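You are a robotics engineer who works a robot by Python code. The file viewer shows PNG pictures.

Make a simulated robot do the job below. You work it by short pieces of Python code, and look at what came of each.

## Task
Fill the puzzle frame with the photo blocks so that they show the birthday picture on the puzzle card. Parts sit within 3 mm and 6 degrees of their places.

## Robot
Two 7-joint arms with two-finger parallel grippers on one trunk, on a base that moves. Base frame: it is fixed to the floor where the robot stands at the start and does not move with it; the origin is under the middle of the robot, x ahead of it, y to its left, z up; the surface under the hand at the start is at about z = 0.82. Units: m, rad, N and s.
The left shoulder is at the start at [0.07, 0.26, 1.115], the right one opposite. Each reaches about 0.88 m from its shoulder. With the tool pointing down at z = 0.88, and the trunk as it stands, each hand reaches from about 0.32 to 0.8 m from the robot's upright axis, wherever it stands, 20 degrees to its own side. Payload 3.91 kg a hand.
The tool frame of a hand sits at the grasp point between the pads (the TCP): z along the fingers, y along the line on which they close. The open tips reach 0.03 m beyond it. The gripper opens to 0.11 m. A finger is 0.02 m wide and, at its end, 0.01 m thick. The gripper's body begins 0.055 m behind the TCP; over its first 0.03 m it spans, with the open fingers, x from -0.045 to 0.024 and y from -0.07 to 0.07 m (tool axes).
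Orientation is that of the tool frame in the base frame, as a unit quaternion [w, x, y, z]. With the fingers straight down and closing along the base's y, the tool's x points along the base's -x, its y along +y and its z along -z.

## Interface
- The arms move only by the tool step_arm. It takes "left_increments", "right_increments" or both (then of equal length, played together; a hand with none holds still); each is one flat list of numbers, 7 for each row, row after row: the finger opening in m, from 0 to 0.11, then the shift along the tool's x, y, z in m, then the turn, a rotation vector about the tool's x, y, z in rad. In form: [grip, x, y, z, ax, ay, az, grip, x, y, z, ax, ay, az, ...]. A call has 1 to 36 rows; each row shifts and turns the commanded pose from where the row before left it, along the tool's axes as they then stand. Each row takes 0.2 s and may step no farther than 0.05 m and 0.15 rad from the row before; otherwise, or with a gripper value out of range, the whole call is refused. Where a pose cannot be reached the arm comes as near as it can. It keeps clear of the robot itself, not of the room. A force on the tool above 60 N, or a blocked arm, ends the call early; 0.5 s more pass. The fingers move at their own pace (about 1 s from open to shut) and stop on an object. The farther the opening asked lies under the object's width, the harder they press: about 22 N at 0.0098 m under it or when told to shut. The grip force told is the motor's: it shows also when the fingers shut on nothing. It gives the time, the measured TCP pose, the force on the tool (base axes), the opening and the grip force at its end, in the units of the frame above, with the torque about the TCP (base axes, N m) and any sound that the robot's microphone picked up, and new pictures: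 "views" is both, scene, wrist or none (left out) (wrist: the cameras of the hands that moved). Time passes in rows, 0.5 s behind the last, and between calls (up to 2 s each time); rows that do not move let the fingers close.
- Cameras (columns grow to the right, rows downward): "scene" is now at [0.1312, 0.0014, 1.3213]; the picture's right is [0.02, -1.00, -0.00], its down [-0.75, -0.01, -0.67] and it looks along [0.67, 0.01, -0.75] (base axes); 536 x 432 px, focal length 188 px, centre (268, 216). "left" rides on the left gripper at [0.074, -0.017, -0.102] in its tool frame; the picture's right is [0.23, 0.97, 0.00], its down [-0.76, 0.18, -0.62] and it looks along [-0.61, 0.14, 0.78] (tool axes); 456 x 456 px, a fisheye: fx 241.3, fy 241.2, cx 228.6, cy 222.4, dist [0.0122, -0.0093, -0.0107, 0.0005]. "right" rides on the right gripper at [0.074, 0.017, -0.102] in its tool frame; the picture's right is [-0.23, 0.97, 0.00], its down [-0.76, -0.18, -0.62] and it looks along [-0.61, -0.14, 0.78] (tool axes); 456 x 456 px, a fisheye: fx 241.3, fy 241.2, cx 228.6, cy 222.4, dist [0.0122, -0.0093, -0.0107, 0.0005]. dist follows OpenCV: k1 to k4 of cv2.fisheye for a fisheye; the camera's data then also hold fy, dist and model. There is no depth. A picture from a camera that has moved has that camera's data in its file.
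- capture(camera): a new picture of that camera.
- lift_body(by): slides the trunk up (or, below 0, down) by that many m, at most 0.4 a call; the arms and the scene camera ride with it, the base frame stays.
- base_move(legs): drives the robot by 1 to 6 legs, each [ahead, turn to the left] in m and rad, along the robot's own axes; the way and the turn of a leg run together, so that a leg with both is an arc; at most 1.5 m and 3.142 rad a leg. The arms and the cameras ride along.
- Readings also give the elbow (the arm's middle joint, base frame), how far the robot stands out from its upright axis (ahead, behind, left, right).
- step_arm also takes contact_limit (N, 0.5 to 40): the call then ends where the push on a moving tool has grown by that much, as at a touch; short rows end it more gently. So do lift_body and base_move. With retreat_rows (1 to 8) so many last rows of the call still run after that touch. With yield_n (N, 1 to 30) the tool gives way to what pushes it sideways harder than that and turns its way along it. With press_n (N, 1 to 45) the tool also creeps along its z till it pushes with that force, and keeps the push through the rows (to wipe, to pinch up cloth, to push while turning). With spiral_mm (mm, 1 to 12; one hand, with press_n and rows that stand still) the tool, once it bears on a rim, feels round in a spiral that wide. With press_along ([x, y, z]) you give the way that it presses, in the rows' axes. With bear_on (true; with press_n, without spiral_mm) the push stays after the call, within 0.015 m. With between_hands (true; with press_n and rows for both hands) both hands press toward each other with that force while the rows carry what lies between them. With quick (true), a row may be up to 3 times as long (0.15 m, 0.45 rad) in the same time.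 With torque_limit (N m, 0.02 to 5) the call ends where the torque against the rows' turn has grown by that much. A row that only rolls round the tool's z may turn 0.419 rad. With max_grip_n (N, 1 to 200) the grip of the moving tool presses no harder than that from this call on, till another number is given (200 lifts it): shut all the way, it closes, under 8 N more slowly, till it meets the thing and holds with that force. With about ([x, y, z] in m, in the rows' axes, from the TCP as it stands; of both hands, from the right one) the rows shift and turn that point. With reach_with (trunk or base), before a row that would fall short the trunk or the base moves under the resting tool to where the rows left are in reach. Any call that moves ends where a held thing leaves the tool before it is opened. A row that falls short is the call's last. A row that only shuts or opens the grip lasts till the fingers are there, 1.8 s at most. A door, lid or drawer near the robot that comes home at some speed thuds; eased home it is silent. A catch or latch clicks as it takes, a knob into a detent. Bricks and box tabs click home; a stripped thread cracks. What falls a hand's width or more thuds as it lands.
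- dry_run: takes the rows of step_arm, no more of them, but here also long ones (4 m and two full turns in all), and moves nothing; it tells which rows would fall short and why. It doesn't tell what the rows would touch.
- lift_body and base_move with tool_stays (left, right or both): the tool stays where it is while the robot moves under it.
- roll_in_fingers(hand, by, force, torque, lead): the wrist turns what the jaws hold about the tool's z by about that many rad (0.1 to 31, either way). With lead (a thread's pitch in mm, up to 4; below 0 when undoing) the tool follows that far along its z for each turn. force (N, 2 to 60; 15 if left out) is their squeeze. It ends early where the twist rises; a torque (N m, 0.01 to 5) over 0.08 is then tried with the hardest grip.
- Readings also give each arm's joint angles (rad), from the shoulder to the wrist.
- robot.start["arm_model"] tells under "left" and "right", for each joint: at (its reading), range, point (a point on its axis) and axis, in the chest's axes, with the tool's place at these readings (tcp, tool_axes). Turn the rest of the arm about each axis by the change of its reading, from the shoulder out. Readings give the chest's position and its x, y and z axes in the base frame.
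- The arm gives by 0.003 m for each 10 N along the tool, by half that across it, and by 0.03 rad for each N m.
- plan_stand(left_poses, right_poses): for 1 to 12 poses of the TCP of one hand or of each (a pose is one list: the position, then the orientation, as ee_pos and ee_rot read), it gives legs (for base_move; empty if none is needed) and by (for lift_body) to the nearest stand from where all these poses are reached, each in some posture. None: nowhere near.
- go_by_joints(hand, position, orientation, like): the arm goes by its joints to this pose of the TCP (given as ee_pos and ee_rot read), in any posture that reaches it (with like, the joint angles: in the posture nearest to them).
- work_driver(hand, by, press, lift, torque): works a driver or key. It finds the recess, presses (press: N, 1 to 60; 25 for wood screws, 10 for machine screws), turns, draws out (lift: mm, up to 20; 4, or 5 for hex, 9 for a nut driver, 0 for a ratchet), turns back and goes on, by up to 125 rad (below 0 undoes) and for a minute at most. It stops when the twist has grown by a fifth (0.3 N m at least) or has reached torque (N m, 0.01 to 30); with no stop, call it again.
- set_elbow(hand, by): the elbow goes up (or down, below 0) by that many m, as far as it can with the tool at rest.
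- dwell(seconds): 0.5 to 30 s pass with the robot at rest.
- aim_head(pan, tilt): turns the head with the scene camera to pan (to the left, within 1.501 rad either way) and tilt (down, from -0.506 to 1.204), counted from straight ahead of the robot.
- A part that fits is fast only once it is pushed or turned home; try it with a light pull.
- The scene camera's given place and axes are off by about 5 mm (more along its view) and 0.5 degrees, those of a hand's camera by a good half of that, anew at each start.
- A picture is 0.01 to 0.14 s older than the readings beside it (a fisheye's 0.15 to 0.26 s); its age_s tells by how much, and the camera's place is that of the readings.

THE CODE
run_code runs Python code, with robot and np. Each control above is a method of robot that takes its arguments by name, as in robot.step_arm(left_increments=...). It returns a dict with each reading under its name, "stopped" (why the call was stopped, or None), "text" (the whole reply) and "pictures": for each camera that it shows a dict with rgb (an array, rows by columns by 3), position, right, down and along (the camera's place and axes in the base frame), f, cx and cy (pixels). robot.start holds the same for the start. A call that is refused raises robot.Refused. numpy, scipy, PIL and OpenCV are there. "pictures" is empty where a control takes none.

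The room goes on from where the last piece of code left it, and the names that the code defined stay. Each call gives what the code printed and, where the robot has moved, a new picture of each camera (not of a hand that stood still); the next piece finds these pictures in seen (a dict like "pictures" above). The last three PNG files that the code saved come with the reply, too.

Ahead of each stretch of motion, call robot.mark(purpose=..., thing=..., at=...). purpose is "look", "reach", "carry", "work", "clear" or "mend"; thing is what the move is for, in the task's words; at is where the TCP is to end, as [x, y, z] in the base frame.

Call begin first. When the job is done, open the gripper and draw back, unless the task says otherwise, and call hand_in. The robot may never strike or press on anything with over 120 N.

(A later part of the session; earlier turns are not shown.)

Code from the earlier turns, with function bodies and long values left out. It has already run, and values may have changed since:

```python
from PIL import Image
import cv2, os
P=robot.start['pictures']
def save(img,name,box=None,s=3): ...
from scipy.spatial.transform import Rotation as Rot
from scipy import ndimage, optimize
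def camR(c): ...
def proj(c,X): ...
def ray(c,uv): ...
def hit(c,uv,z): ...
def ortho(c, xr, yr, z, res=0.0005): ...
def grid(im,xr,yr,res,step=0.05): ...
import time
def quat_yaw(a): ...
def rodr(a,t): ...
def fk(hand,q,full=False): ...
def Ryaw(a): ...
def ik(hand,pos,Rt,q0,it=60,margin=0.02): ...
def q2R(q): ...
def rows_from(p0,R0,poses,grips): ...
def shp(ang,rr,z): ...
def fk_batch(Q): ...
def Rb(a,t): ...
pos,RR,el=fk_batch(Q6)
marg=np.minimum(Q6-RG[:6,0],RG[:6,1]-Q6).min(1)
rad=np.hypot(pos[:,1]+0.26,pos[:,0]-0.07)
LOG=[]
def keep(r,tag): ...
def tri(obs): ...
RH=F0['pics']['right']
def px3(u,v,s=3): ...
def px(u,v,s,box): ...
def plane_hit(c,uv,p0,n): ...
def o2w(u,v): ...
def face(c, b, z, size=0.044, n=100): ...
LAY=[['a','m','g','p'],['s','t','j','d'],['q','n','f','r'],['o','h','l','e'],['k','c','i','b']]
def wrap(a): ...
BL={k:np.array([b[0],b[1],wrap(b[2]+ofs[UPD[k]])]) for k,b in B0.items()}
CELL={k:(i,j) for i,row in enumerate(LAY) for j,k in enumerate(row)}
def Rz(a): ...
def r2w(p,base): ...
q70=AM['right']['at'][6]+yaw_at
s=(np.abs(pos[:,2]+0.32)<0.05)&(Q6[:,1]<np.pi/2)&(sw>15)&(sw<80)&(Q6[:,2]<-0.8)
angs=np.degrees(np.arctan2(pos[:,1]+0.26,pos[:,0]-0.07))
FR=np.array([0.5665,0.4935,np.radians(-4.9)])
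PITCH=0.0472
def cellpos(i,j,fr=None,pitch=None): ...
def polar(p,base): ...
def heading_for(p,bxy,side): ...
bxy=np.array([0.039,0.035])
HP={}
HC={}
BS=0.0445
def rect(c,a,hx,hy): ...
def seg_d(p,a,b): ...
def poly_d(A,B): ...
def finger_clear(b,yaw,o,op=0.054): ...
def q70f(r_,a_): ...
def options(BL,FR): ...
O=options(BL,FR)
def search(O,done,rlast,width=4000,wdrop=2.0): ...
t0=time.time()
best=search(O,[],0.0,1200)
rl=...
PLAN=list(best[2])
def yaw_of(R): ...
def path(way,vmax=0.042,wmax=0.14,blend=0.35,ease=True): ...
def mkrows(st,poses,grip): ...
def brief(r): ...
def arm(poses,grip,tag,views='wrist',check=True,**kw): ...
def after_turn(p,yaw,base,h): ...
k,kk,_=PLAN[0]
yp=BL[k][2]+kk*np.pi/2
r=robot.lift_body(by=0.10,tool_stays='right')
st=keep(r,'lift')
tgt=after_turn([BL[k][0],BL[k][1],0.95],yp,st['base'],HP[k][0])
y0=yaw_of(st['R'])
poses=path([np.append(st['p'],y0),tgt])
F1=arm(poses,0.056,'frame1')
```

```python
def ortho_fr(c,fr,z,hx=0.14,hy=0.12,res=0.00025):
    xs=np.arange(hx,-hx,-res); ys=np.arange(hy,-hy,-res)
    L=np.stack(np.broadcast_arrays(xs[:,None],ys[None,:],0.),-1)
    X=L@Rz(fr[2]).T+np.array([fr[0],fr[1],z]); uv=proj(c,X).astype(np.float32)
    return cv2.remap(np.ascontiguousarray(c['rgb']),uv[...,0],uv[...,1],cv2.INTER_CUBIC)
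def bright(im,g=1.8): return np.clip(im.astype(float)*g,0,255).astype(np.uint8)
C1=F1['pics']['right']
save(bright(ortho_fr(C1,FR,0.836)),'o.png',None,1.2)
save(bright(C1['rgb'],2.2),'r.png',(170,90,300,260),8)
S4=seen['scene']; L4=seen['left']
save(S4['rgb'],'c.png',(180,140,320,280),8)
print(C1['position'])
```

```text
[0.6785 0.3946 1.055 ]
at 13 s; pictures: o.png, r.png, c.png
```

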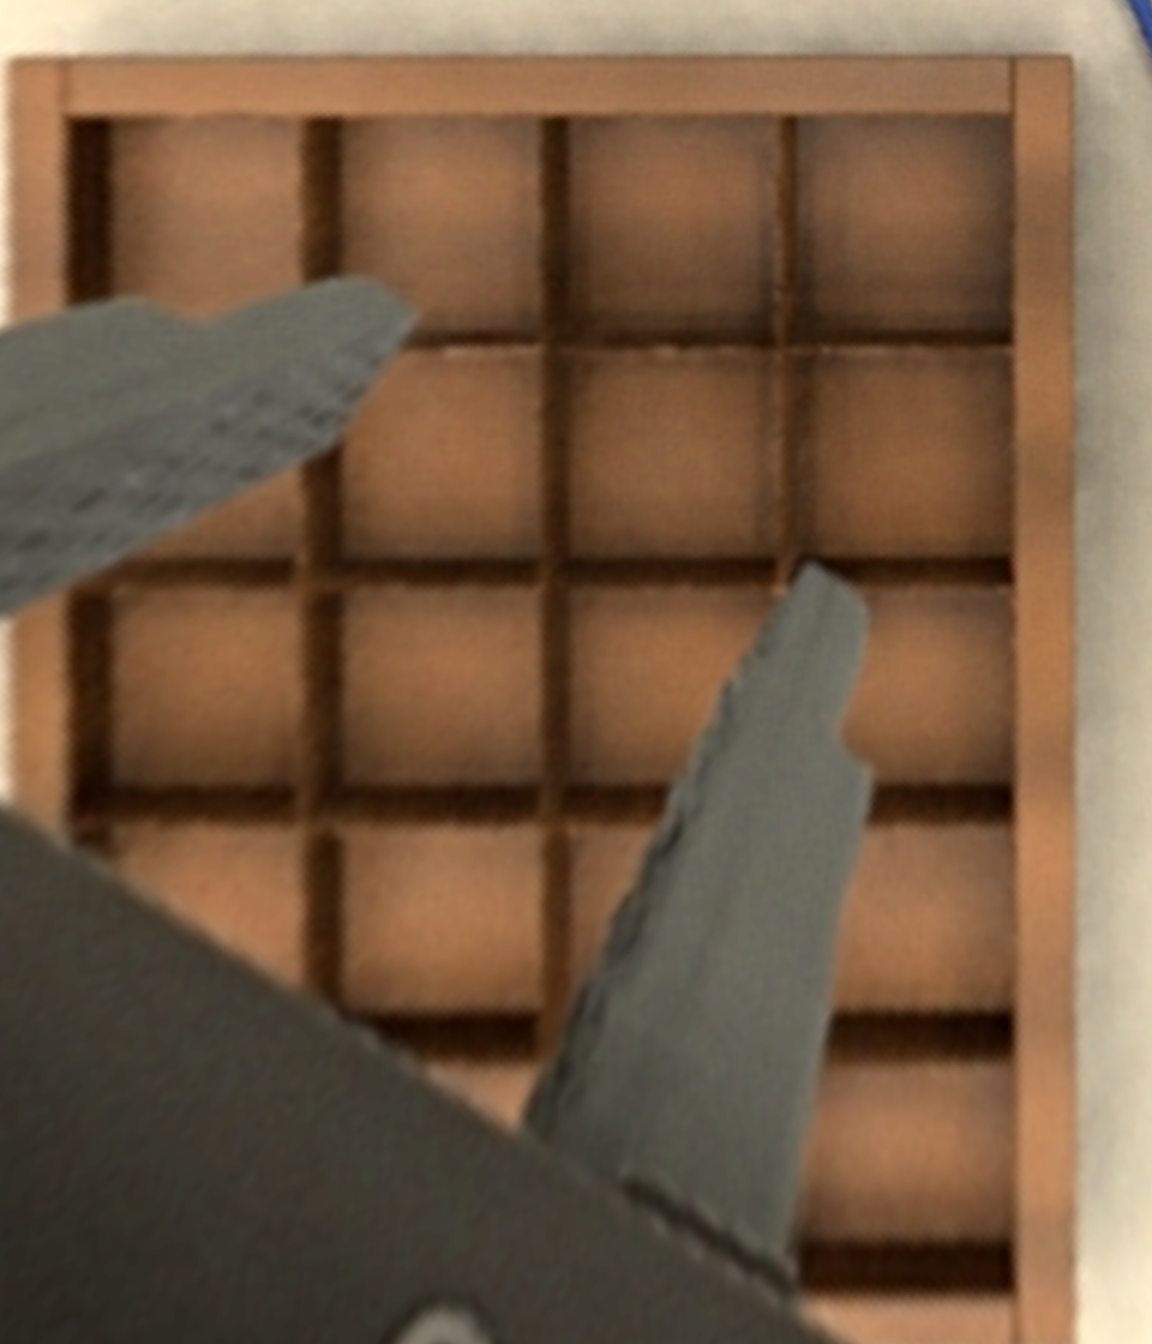

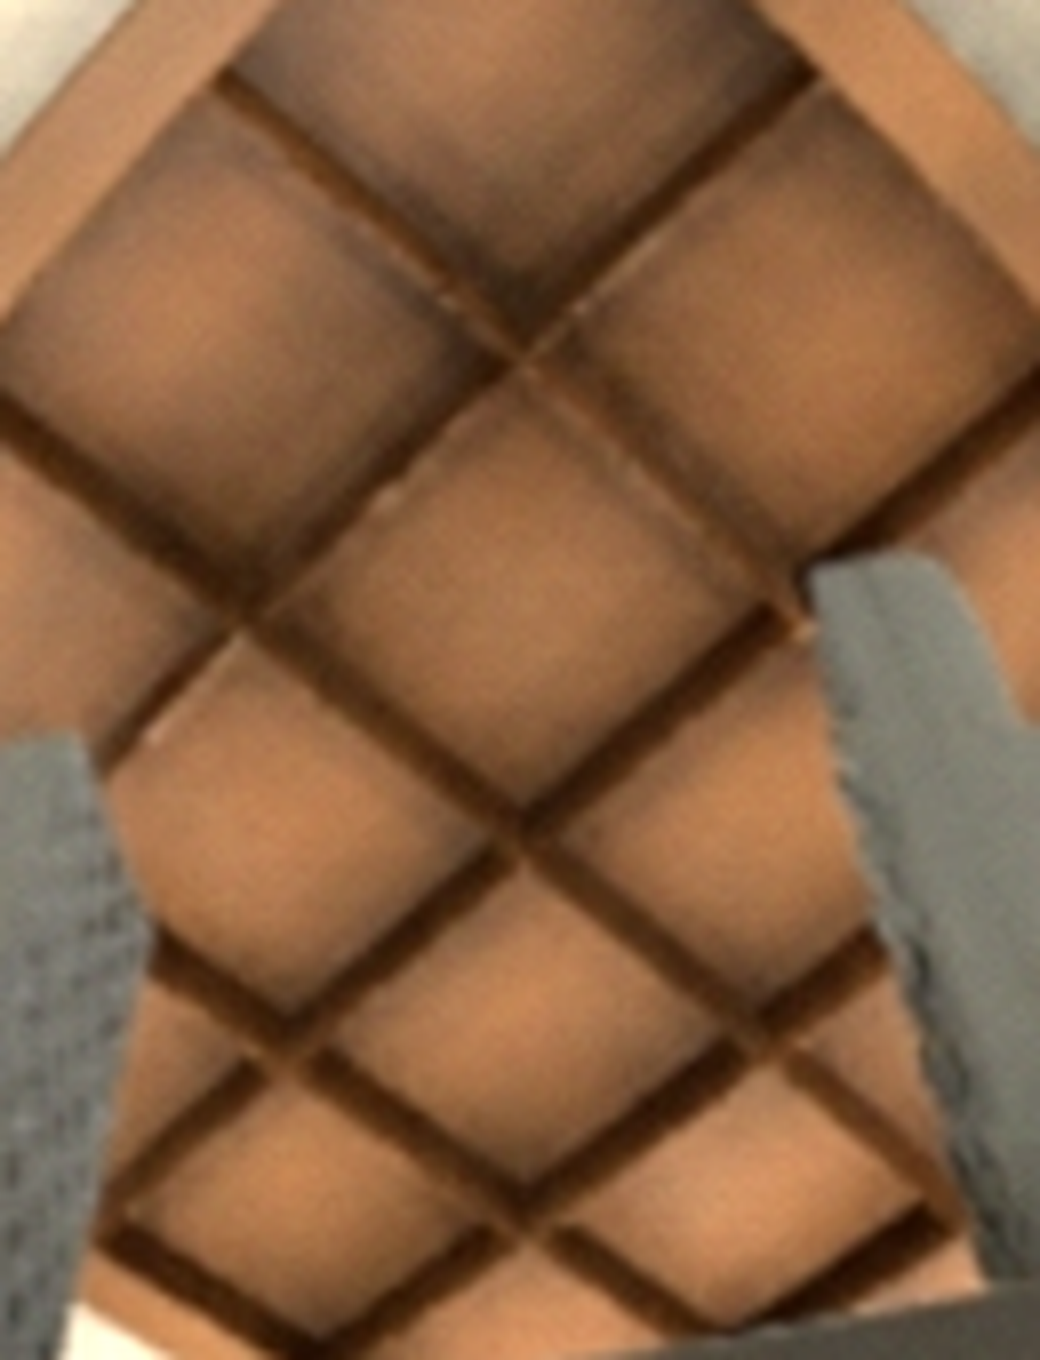

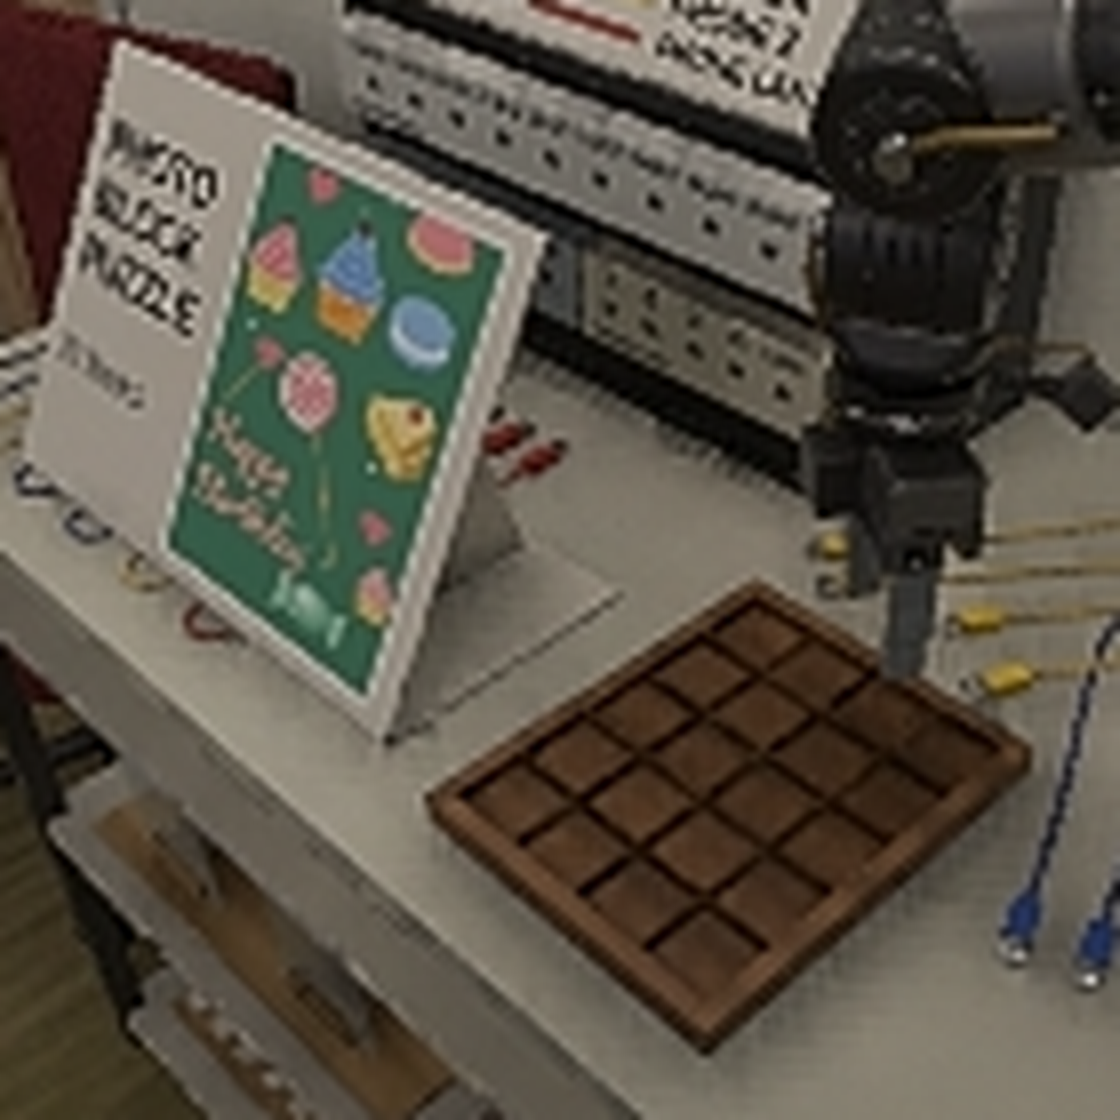

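```python
TC0=np.array([0.074,0.017,-0.102])
RC0=np.array([[-0.2273,0.9738,0],[-0.7620,-0.1780,-0.6226],[-0.6064,-0.1413,0.7825]]).T
u_,s_,vt_=np.linalg.svd(RC0); RC0=u_@vt_
INTR={k:C1[k] for k in ('f','fy','cx','cy','dist','model')}
def mkcam(p,R,rgb=None,intr=None):
    d=dict(intr or INTR); d.update(position=np.array(p),right=R[:,0],down=R[:,1],along=R[:,2],rgb=rgb); return d
CT=mkcam(TC0,RC0)
def box_pts(lo,hi,n=6):
    g=[np.linspace(a,b,n) for a,b in zip(lo,hi)]; return np.array(np.meshgrid(*g)).reshape(3,-1).T
def hullmask(m,uv): cv2.fillConvexPoly(m,cv2.convexHull(np.round(uv).astype(np.int32)),1)
def gmask(w,ct=None,grow=4,extra=None):
    ct=ct or CT; m=np.zeros((456,456),np.uint8)
    cv2.fillPoly(m,[np.array([(0,330),(50,322),(70,281),(200,264),(392,228),(420,235),(456,290),(456,456),(0,456)])],1)
    for sg in (1,-1):
        hullmask(m,proj(ct,box_pts((-0.01,sg*w/2,-0.055),(0.01,sg*(w/2+0.011),0.03))))
        hullmask(m,proj(ct,box_pts((-0.011,sg*w/2,-0.055),(0.011,sg*(w/2+0.016),0.006))))
    if extra is not None: hullmask(m,proj(ct,extra))
    yy,xx=np.mgrid[:456,:456]; m[np.hypot(xx-228.6,yy-222.4)>255]=1; m[:2]=1;m[-2:]=1;m[:,:2]=1;m[:,-2:]=1
    return cv2.dilate(m,cv2.getStructuringElement(cv2.MORPH_ELLIPSE,(2*grow+1,2*grow+1)))>0
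def lum(rgb): return ndimage.gaussian_filter(rgb.astype(float)@np.array([0.35,0.45,0.2]),0.5)
def find_edges(c,img,X,T,N,pol,mask,rng_=3.0,thr=2.0):
    """X points, T tangents, N in-plane normals (3D); pol: sign of the step along N (0 = any)."""
    uv=proj(c,X); t=proj(c,X+1e-4*T)-uv; t/=np.linalg.norm(t,axis=1,keepdims=True); n=np.stack([t[:,1],-t[:,0]],1)
    n*=np.sign(((proj(c,X+1e-4*N)-uv)*n).sum(1))[:,None]
    s=np.arange(-rng_-0.75,rng_+0.76,0.25); prof=0
    for o in (-1,0,1):
        q=uv[:,None,:]+s[None,:,None]*n[:,None,:]+o*t[:,None,:]
        if img.ndim==2: prof=prof+ndimage.map_coordinates(img,[q[...,1],q[...,0]],order=3,mode='nearest')[...,None]/3
        else: prof=prof+np.stack([ndimage.map_coordinates(img[...,k],[q[...,1],q[...,0]],order=3,mode='nearest') for k in range(img.shape[2])],-1)/3
    g=(prof[:,4:]-prof[:,:-4]); sg=s[2:-2]
    pol=np.broadcast_to(pol,len(X))
    G=np.where(pol[:,None]==0,np.linalg.norm(g,axis=2),g[...,0]*pol[:,None])
    i=G.argmax(1); ok=(i>0)&(i<len(sg)-1); i=np.clip(i,1,len(sg)-2); a=np.arange(len(X))
    den=G[a,i-1]-2*G[a,i]+G[a,i+1]; off=sg[i]+0.25*0.5*(G[a,i-1]-G[a,i+1])/np.where(np.abs(den)<1e-9,-1e-9,den)
    e=uv+n*off[:,None]; ei=np.clip(np.round(e).astype(int),0,[img.shape[1]-1,img.shape[0]-1]); ui=np.clip(np.round(uv).astype(int),0,[img.shape[1]-1,img.shape[0]-1])
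    ok&=(G[a,i]>thr)&~mask[ei[:,1],ei[:,0]]&~mask[ui[:,1],ui[:,0]]
    return e,n,ok,G[a,i]
# frame model, local axes: x to the picture's top, y to its left, z=0 at the rim's top
def frame_lines(g,camL):
    hx,hy,rw=g['hx'],g['hy'],g['rw']; Ls=[]
    for ax,h,ho in ((0,hx,hy),(1,hy,hx)):
        for sg in (1,-1):
            if sg*camL[ax]<h+rw: Ls.append(('outer',ax,sg*(h+rw),0,ho+rw-0.004,sg,1))
            else: Ls.append(('outer_top',ax,sg*(h+rw),0,ho+rw-0.004,sg,-1))
            Ls.append(('inner' if sg*camL[ax]<h-0.03 else 'inner_near',ax,sg*h,0,ho-0.003,sg,1))
    return Ls
def line_pts(L,step=0.003):
    nm,ax,c0,z,ho,sg,pol=L; t=np.linspace(-ho,ho,int(2*ho/step)); X=np.zeros((len(t),3)); X[:,ax]=c0; X[:,1-ax]=t; X[:,2]=z
    T=np.zeros_like(X); T[:,1-ax]=1; N=np.zeros_like(X); N[:,ax]=sg; return X,T,N
def solve_pose(c,corners_px,Xl):
    def f(v):
        return (proj(c,Xl@Rot.from_rotvec(v[3:6]).as_matrix().T+v[:3])-corners_px).ravel()
    return optimize.least_squares(f,[0.566,0.49,0.84,0,0,-0.085]).x
G0=dict(hx=0.1165,hy=0.093,rw=0.012)
def fit_frame(c,mask,g,v0,free=('hx',),iters=(5,3,2),show=None,dof6=True):
    img=lum(c['rgb']); v=np.array(v0,float); g=dict(g)
    for rg in iters:
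        R=Rot.from_rotvec(v[3:]).as_matrix(); camL=R.T@(c['position']-v[:3]); Ls=frame_lines(g,camL); obs=[]
        for li,L in enumerate(Ls):
            X,T,N=line_pts(L); e,n,ok,G=find_edges(c,img,X@R.T+v[:3],T@R.T,N@R.T,L[6],mask,rg,3.0); obs.append((X[ok,1-L[1]],e[ok],n[ok]))
        def f(p,split=False):
            gg=dict(g); gg.update({k:p[6+i] for i,k in enumerate(free)}); R=Rot.from_rotvec(p[3:6]).as_matrix(); out=[]
            for L,(t,e,n) in zip(Ls,obs):
                h=gg['hx'] if L[1]==0 else gg['hy']; X=np.zeros((len(t),3)); X[:,L[1]]=L[5]*(h+(gg['rw'] if L[0][0]=='o' else 0)); X[:,1-L[1]]=t
                out.append(((proj(c,X@R.T+p[:3])-e)*n).sum(1))
            return out if split else np.concatenate(out)
        so=optimize.least_squares(f,np.concatenate([v,[g[k] for k in free]]),loss='soft_l1',f_scale=0.2,x_scale=0.001); v=so.x[:6]; g.update({k:so.x[6+i] for i,k in enumerate(free)})
    rs=f(so.x,True)
    if show:
        im=cv2.resize(bright(c['rgb'],1.5),None,fx=3,fy=3,interpolation=cv2.INTER_CUBIC)
        for t,e,n in obs:
            for q in e: cv2.circle(im,(int(q[0]*3+1.5),int(q[1]*3+1.5)),1,(0,255,0),-1)
        im[cv2.resize(mask.astype(np.uint8),None,fx=3,fy=3)>0]//=2
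        save(im[:900],show,None,1)
    return v,g,[(L[0],L[1],L[5],len(r_),round(float(np.median(r_)),2),round(float(r_.std()),2)) for L,r_ in zip(Ls,rs) if len(r_)]
ox,oy=0.1285,0.105
v0=solve_pose(RH,np.array([px3(737,484),px3(627,169),px3(254,350)]),np.array([[-ox,oy,0],[-ox,-oy,0],[ox,-oy,0]]))
vA,gA,res=fit_frame(RH,gmask(0.11),G0,v0,('hx','rw'),show='a.png'); print(vA,gA,res)
v0=solve_pose(C1,np.array([px3(313,606),px3(702,127),px3(1138,662)]),np.array([[ox,oy,0],[ox,-oy,0],[-ox,-oy,0]]))
vB,gB,res=fit_frame(C1,gmask(0.056),G0,v0,('hx','rw'),show='b.png'); print(vB,gB,res)
```

```text
[ 0.5625  0.494   0.8491  0.0001 -0.0013 -0.0834] {'hx': np.float64(0.11608790136414013), 'hy': 0.093, 'rw': np.float64(0.011347481231906232)} [('outer', 0, 1, 59, -0.11, 0.06), ('inner', 0, 1, 57, 0.13, 0.08), ('outer_top', 0, -1, 58, 0.49, 0.31), ('inner_near', 0, -1, 60, -0.44, 0.16), ('outer', 1, 1, 66, -0.04, 0.11), ('inner', 1, 1, 62, 0.03, 0.08), ('outer', 1, -1, 79, -0.1, 0.15), ('inner_near', 1, -1, 74, 0.15, 0.17)]
[ 0.5671  0.495   0.8489 -0.0006 -0.001  -0.0834] {'hx': np.float64(0.1161556733192772), 'hy': 0.093, 'rw': np.float64(0.011699493473091717)} [('outer', 0, 1, 67, 0.03, 0.11), ('inner_near', 0, 1, 60, -0.03, 0.21), ('outer', 0, -1, 4, 0.03, 0.04), ('inner', 0, -1, 7, 0.0, 0.04), ('outer', 1, 1, 17, 0.06, 0.06), ('inner', 1, 1, 17, -0.03, 0.1), ('outer', 1, -1, 83, -0.01, 0.16), ('inner_near', 1, -1, 76, 0.02, 0.21)]
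at 13 s; pictures: a.png, b.png
```

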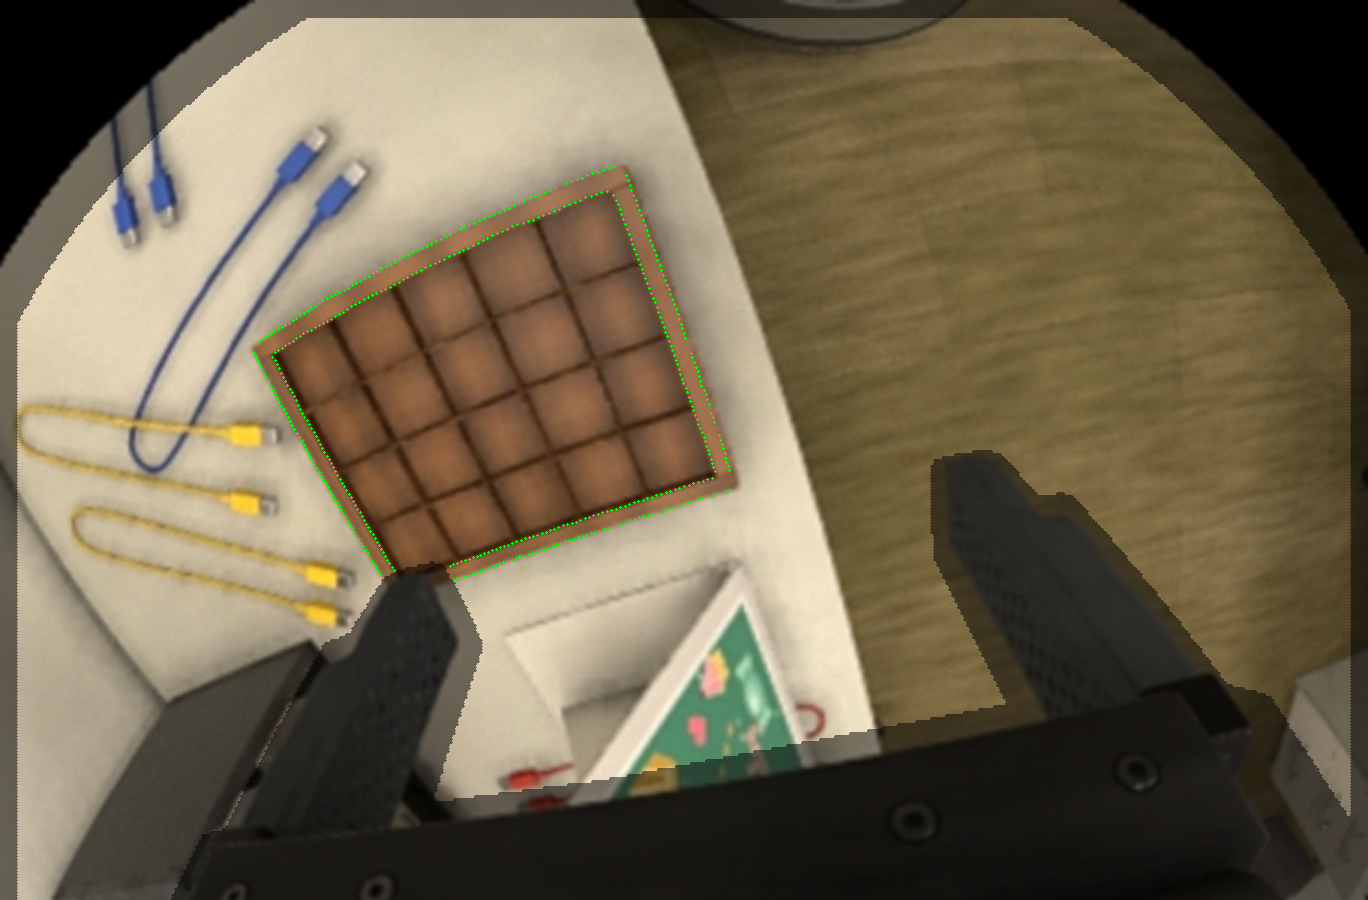

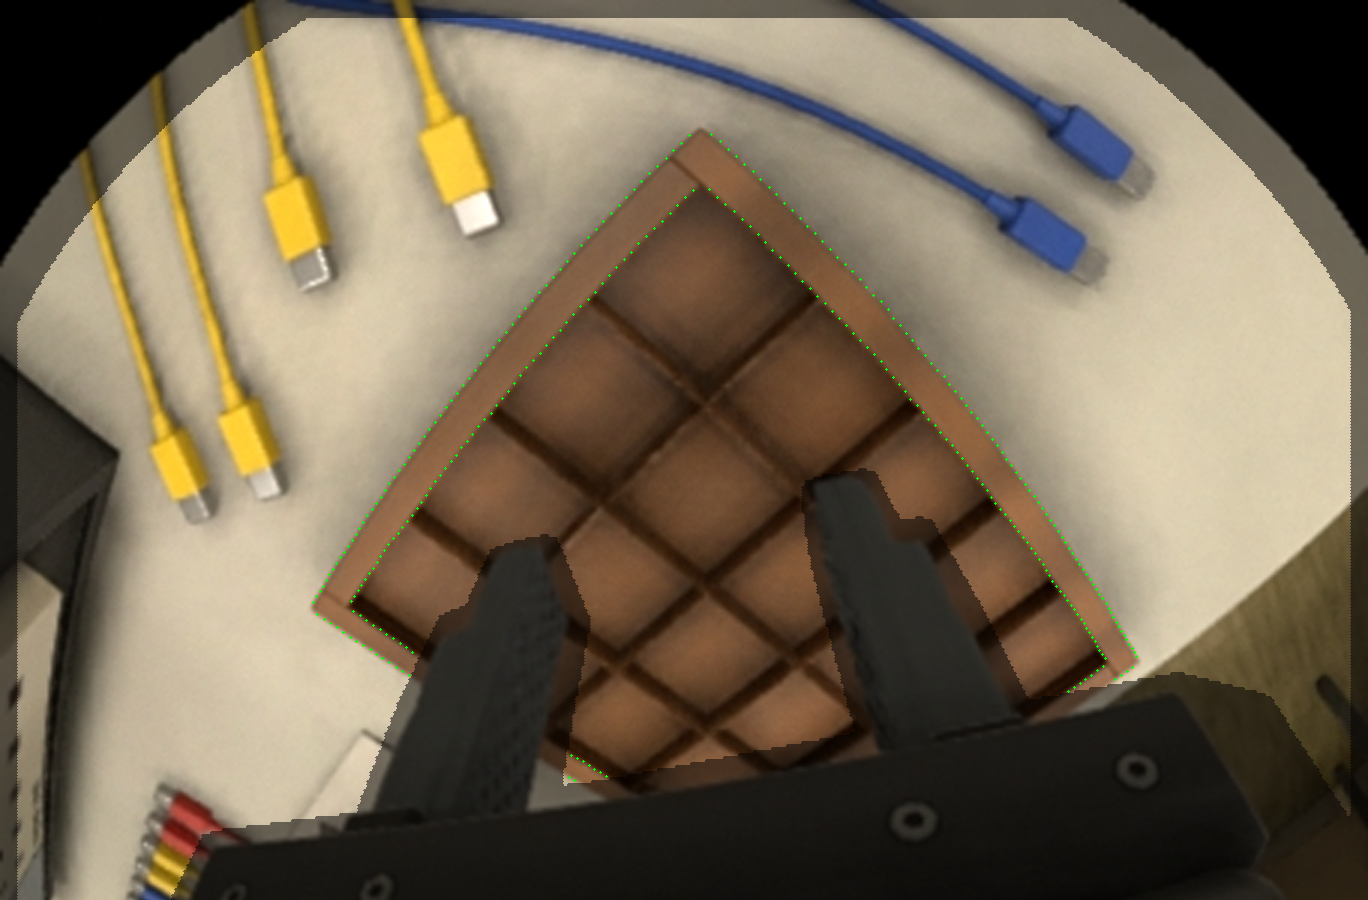

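```python
def crop(c,box,s=10,g=2.2,pts=None):
    im=Image.fromarray(bright(c['rgb'],g)).crop(box); im=np.array(im.resize((im.width*s,im.height*s),Image.BICUBIC))
    for x in range(box[0],box[2]):
        if x%10==0: cv2.line(im,(int((x-box[0]+0.5)*s),0),(int((x-box[0]+0.5)*s),8),(255,255,0),1); cv2.putText(im,str(x),(int((x-box[0]+0.5)*s)-12,20),0,0.4,(255,255,0),1)
    for y in range(box[1],box[3]):
        if y%10==0: cv2.line(im,(0,int((y-box[1]+0.5)*s)),(8,int((y-box[1]+0.5)*s)),(255,255,0),1); cv2.putText(im,str(y),(10,int((y-box[1]+0.5)*s)+4),0,0.4,(255,255,0),1)
    if pts is not None:
        for q in pts: cv2.circle(im,(int((q[0]-box[0]+0.5)*s),int((q[1]-box[1]+0.5)*s)),2,(255,0,0),-1)
    return im
def tips(w,ct): return proj(ct,np.array([[x,sg*(w/2+t),0.03] for x in (-0.01,0.01) for sg in (1,-1) for t in (0,0.01)]))
a=np.hstack([crop(RH,(100,180,170,250),pts=tips(0.1098,CT)),crop(P['right'],(305,140,375,210),pts=tips(0.1098,CT))])
b=np.hstack([crop(C1,(135,170,205,240),pts=tips(0.0556,CT)),crop(C1,(255,148,325,218),pts=tips(0.0556,CT))])
save(np.vstack([a,b]),'f.png',None,1)
```

```text
at 13 s; pictures: f.png
```

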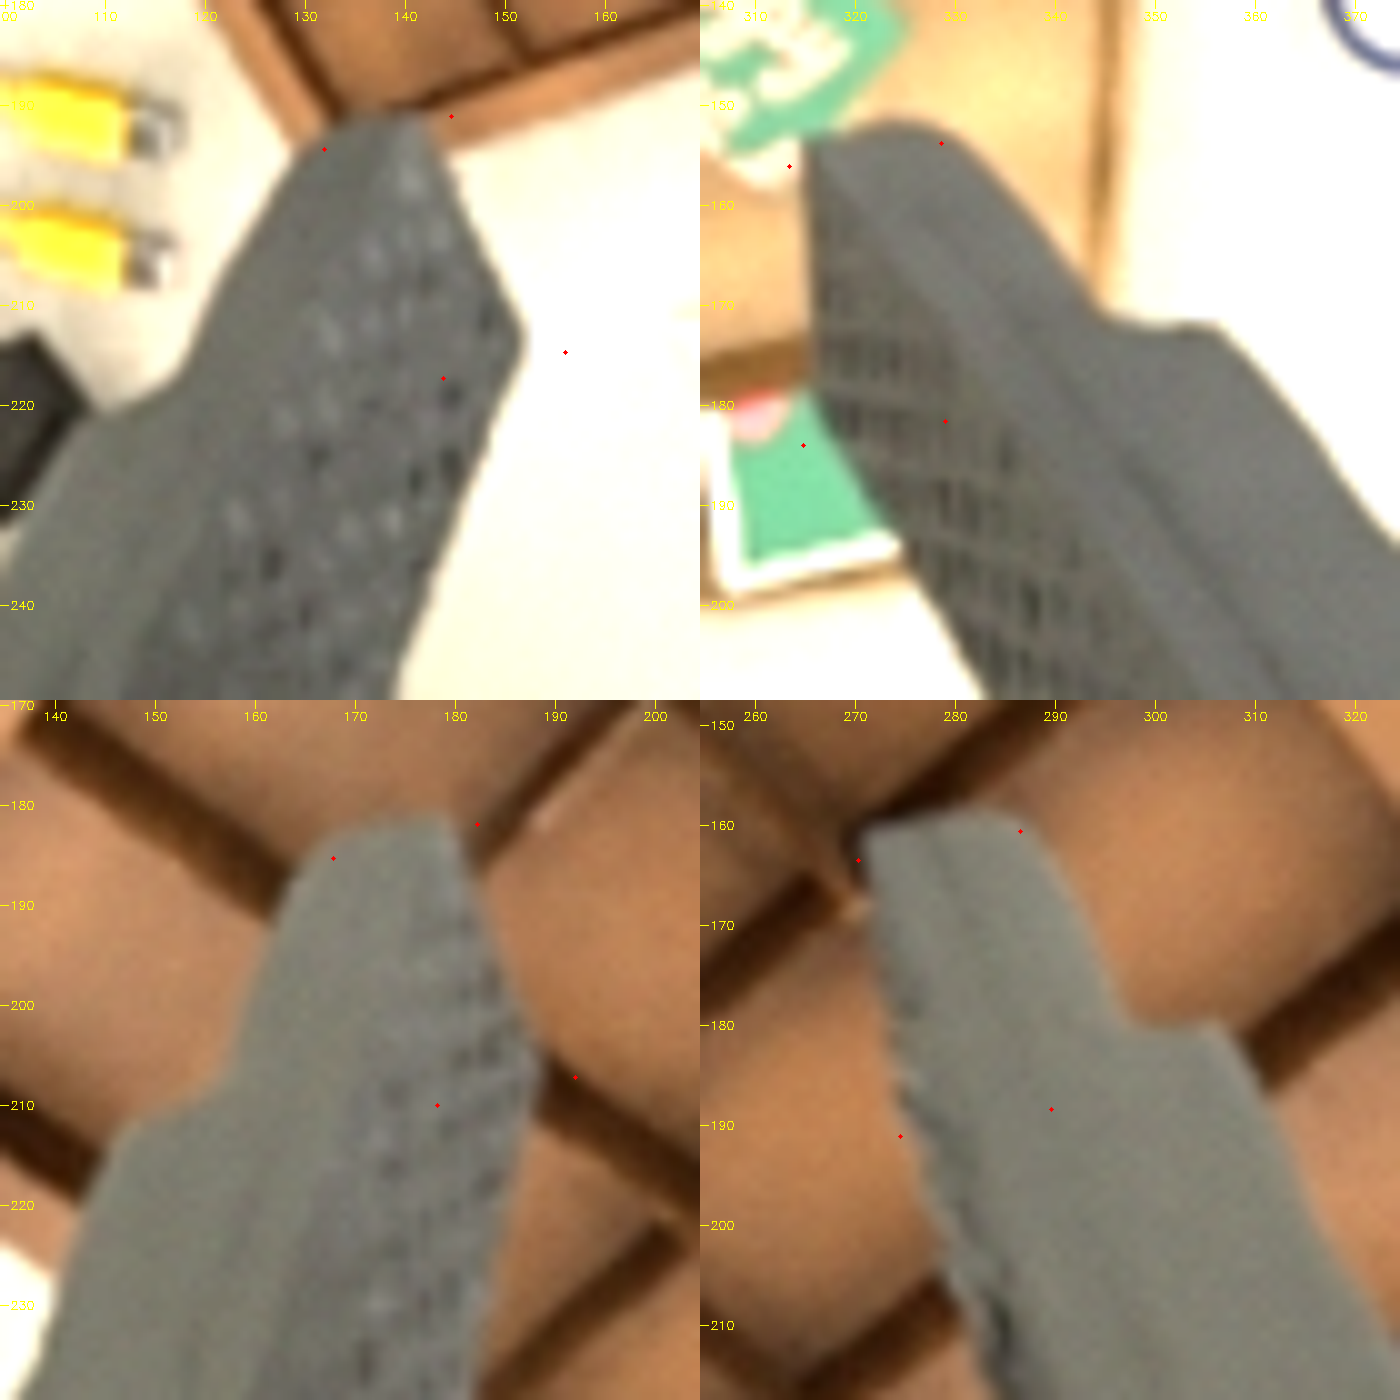

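```python
FO=[(0.1098,-1,1,(142.3,190.3)),(0.1098,-1,-1,(152.5,213.8)),(0.1098,1,1,(314.6,153.0)),(0.1098,1,-1,(315.6,179.0)),(0.0556,-1,1,(179.3,180.7)),(0.0556,-1,-1,(189.0,205.5)),(0.0556,1,1,(270.6,160.2))]
def f(p):
    ct=mkcam(p[:3],RC0); return np.concatenate([proj(ct,np.array([sx*p[4],sy*(w/2+p[3]),0.03]))-uv for w,sy,sx,uv in FO])
so=optimize.least_squares(f,[*TC0,0,0.01]); print(so.x,so.fun)
def swivel(h,tag,ahead=0.0):
    st=LOG[-1]; r=robot.base_move(legs=[[float(ahead),float(h-st['base'][2])]]); brief(r)
    r['pictures']['right']=robot.capture(camera='right')['pictures']['right']; d=keep(r,tag); d['r']=r; return d
H1=swivel(HP['b'][0],'hover_b')
c=H1['pics']['right']; print(H1['R'].T@(c['position']-H1['p']),H1['chest'])
save(bright(c['rgb'],1.4),'r.png',None,3)
```

```text
[ 0.0714  0.0173 -0.101   0.0008  0.0096] [-0.8025 -0.6087  0.1583 -1.2758 -0.0717  0.5309  0.2588  1.695   0.0247 -0.5022 -0.1029 -0.7284  0.3015  0.7052]
t 15.8 stopped None p [0.7183, -0.2173, 0.9518] yaw 86.35 F [0.1, 0.8, 0.8] w 0.0556 0.0 q [1.97, 0.958, -2.269, 1.529, -1.215, 0.241, 1.016] base [0.0423, 0.0358, 0.418] chest z 1.2138
[ 0.0723  0.0166 -0.1022] [0.0416 0.0351 1.2138]
at 16 s; pictures: scene, right, left, r.png
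```

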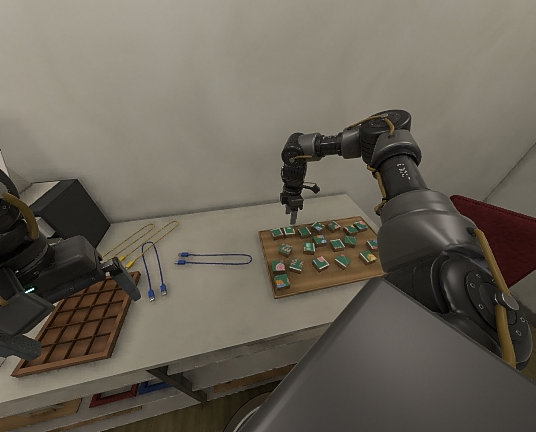

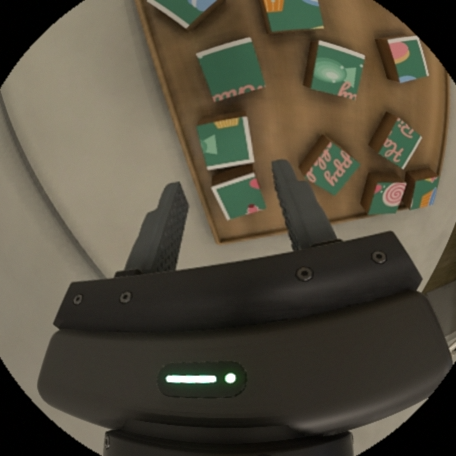

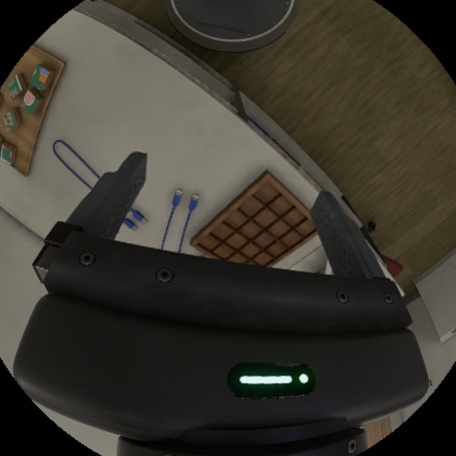

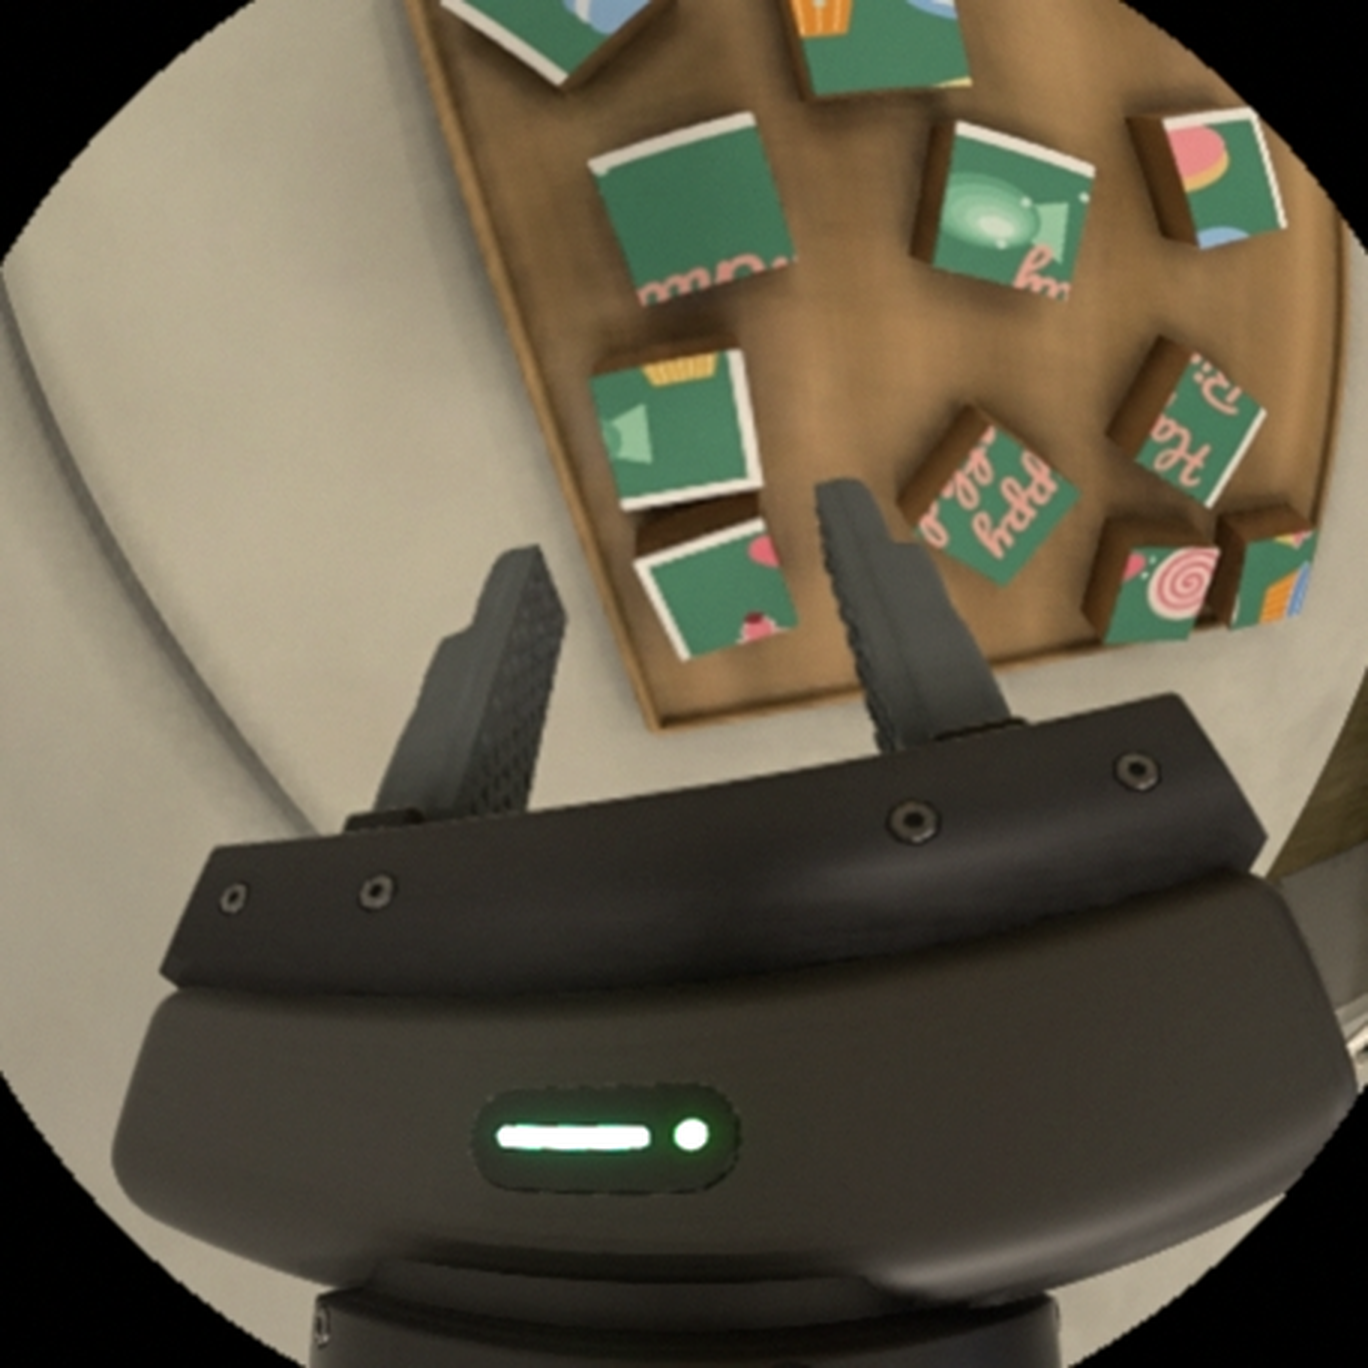

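```python
CAL=dict(t=np.array([0.0714,0.0173,-0.101]),R=RC0.copy())
def tool_pose(d):
    """tool pose from the camera's reading (finer than the quaternion)"""
    c=d['pics']['right']; R=camR(c)@RC0.T; return np.asarray(c['position'])-R@TC0,R
def cam_of(d,cal=None,pose=None):
    cal=cal or CAL; p,R=pose if pose is not None else tool_pose(d)
    return mkcam(p+R@cal['t'],R@cal['R'],d['pics']['right']['rgb'])
def topness(rgb):
    x=ndimage.gaussian_filter(rgb.astype(float),(0.6,0.6,0))+3; R_,G_,B_=x[...,0],x[...,1],x[...,2]
    a=G_/R_; b=B_/G_
    t=np.maximum.reduce([(a-0.84)/0.08,(b-0.80)/0.12,(R_-175)/25])
    return 60*np.clip(t,0,1)
def blk_pts(size,n=14):
    t=np.linspace(-0.42,0.42,n)*size; X=[];T=[];N=[]
    for ax in (0,1):
        for sg in (1,-1):
            x=np.zeros((n,3)); x[:,ax]=sg*size/2; x[:,1-ax]=t; tt=np.zeros((n,3)); tt[:,1-ax]=1; nn=np.zeros((n,3)); nn[:,ax]=sg
            X.append(x);T.append(tt);N.append(nn)
    return np.vstack(X),np.vstack(T),np.vstack(N)
def fit_block(c,mask,b,z,size,freez=False,ranges=(5,3),pre=None):
    tp,col=pre or (topness(c['rgb']),ndimage.gaussian_filter(c['rgb'].astype(float),(0.4,0.4,0)))
    X,T,N=blk_pts(size); v=np.array([b[0],b[1],b[2],z])
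    for it,rg in enumerate(list(ranges)+[1.5,1.2]):
        R=Rz(v[2]); o=np.array([v[0],v[1],v[3]])
        if it<len(ranges): e,n,ok,G=find_edges(c,tp,X@R.T+o,T@R.T,N@R.T,-1,mask,rg,8)
        else: e,n,ok,G=find_edges(c,col,X@R.T+o,T@R.T,N@R.T,0,mask,rg,7)
        if ok.sum()<14: return None
        fz=freez and it>0
        def f(p): return ((proj(c,X[ok]@Rz(p[2]).T+np.array([p[0],p[1],p[3] if fz else v[3]]))-e[ok])*n[ok]).sum(1)
        so=optimize.least_squares(f,v,loss='cauchy',f_scale=0.8 if it==0 else 0.3,x_scale=[1e-3,1e-3,0.03,1e-3]); v=np.array([*so.x[:3],so.x[3] if fz else v[3]])
    return dict(v=v,U=X[ok]/size,e=e[ok],n=n[ok],rms=float(np.sqrt(np.mean(np.minimum(so.fun**2,1)))),sides=[int(ok[i*14:(i+1)*14].sum()) for i in range(4)])
def draw_obs(c,obs,name,s=3,h=900):
    im=cv2.resize(bright(c['rgb'],1.3),None,fx=s,fy=s,interpolation=cv2.INTER_CUBIC)
    for o in obs:
        for q in o['e']: cv2.circle(im,(int((q[0]+0.5)*s),int((q[1]+0.5)*s)),1,(255,0,255),-1)
    save(im[:h],name,None,1)
TOBS={}
for d,nm in ((LOG[0],'a.png'),(H1,'b.png')):
    c=cam_of(d); m=gmask(d['w'],mkcam(CAL['t'],CAL['R'])); pre=(topness(c['rgb']),ndimage.gaussian_filter(c['rgb'].astype(float),(0.4,0.4,0))); out={}
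    for k in BL:
        b=BL[k] if d is LOG[0] else (TOBS['start'][k]['v'] if k in TOBS['start'] else BL[k])
        o=fit_block(c,m,b,0.86,0.0435,True,(3,2) if d is LOG[0] else (7,4),pre)
        if o and min(o['sides'])>=5: out[k]=o; print(d['tag'],k,o['v'],round(o['rms'],2),o['sides'])
    TOBS[d['tag']]=out; draw_obs(c,out.values(),nm)
```

```text
start c [ 0.6921 -0.2806  1.6002  0.8562] 0.16 [14, 14, 14, 14]
start d [ 0.7045 -0.353   2.0716  0.8593] 0.14 [14, 14, 14, 14]
start e [ 0.689  -0.4216  0.2376  0.8611] 0.18 [8, 14, 14, 14]
start i [ 0.6082 -0.2621  1.1849  0.8519] 0.13 [14, 14, 14, 14]
start j [ 0.6323 -0.3229 -1.6403  0.8552] 0.19 [14, 14, 14, 14]
start k [ 0.5893 -0.3792  3.0766  0.8587] 0.13 [13, 14, 14, 14]
start l [ 0.5941 -0.4421  2.5566  0.8562] 0.19 [14, 14, 14, 14]
start m [ 0.5474 -0.5244  1.4354  0.8533] 0.15 [14, 14, 14, 14]
start n [ 0.5575 -0.116  -1.7927  0.8535] 0.27 [13, 11, 14, 14]
start o [ 0.5433 -0.1818  0.9446  0.8538] 0.24 [14, 14, 14, 14]
start p [ 0.5263 -0.2716 -1.3831  0.854 ] 0.11 [14, 14, 14, 14]
start q [ 0.5137 -0.3573  0.4454  0.8543] 0.14 [11, 14, 14, 14]
start r [ 0.5034 -0.4604 -3.0749  0.8524] 0.17 [14, 14, 14, 14]
start s [ 0.4672 -0.5402  1.0424  0.8546] 0.16 [14, 11, 14, 14]
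start t [ 0.4962 -0.1084  3.0931  0.8508] 0.16 [14, 14, 14, 13]
hover_b a [ 0.7247 -0.1594 -1.4931  0.8523] 0.21 [14, 13, 14, 14]
hover_b b [ 0.7206 -0.2169 -1.6722  0.8532] 0.21 [14, 14, 14, 14]
hover_b c [ 0.6976 -0.2776  1.5893  0.8524] 0.22 [14, 14, 14, 14]
hover_b h [ 0.6275 -0.1643  2.3607  0.8507] 0.24 [14, 12, 11, 7]
hover_b i [ 0.6107 -0.2591  1.1868  0.8519] 0.19 [13, 14, 14, 14]
hover_b n [ 0.5599 -0.1129 -1.7903  0.8521] 0.27 [13, 11, 14, 14]
hover_b o [ 0.5463 -0.1787  0.9497  0.8524] 0.29 [11, 14, 14, 14]
hover_b t [ 0.4991 -0.1071  3.1018  0.8531] 0.21 [14, 14, 14, 13]
at 16 s; pictures: a.png, b.png
```

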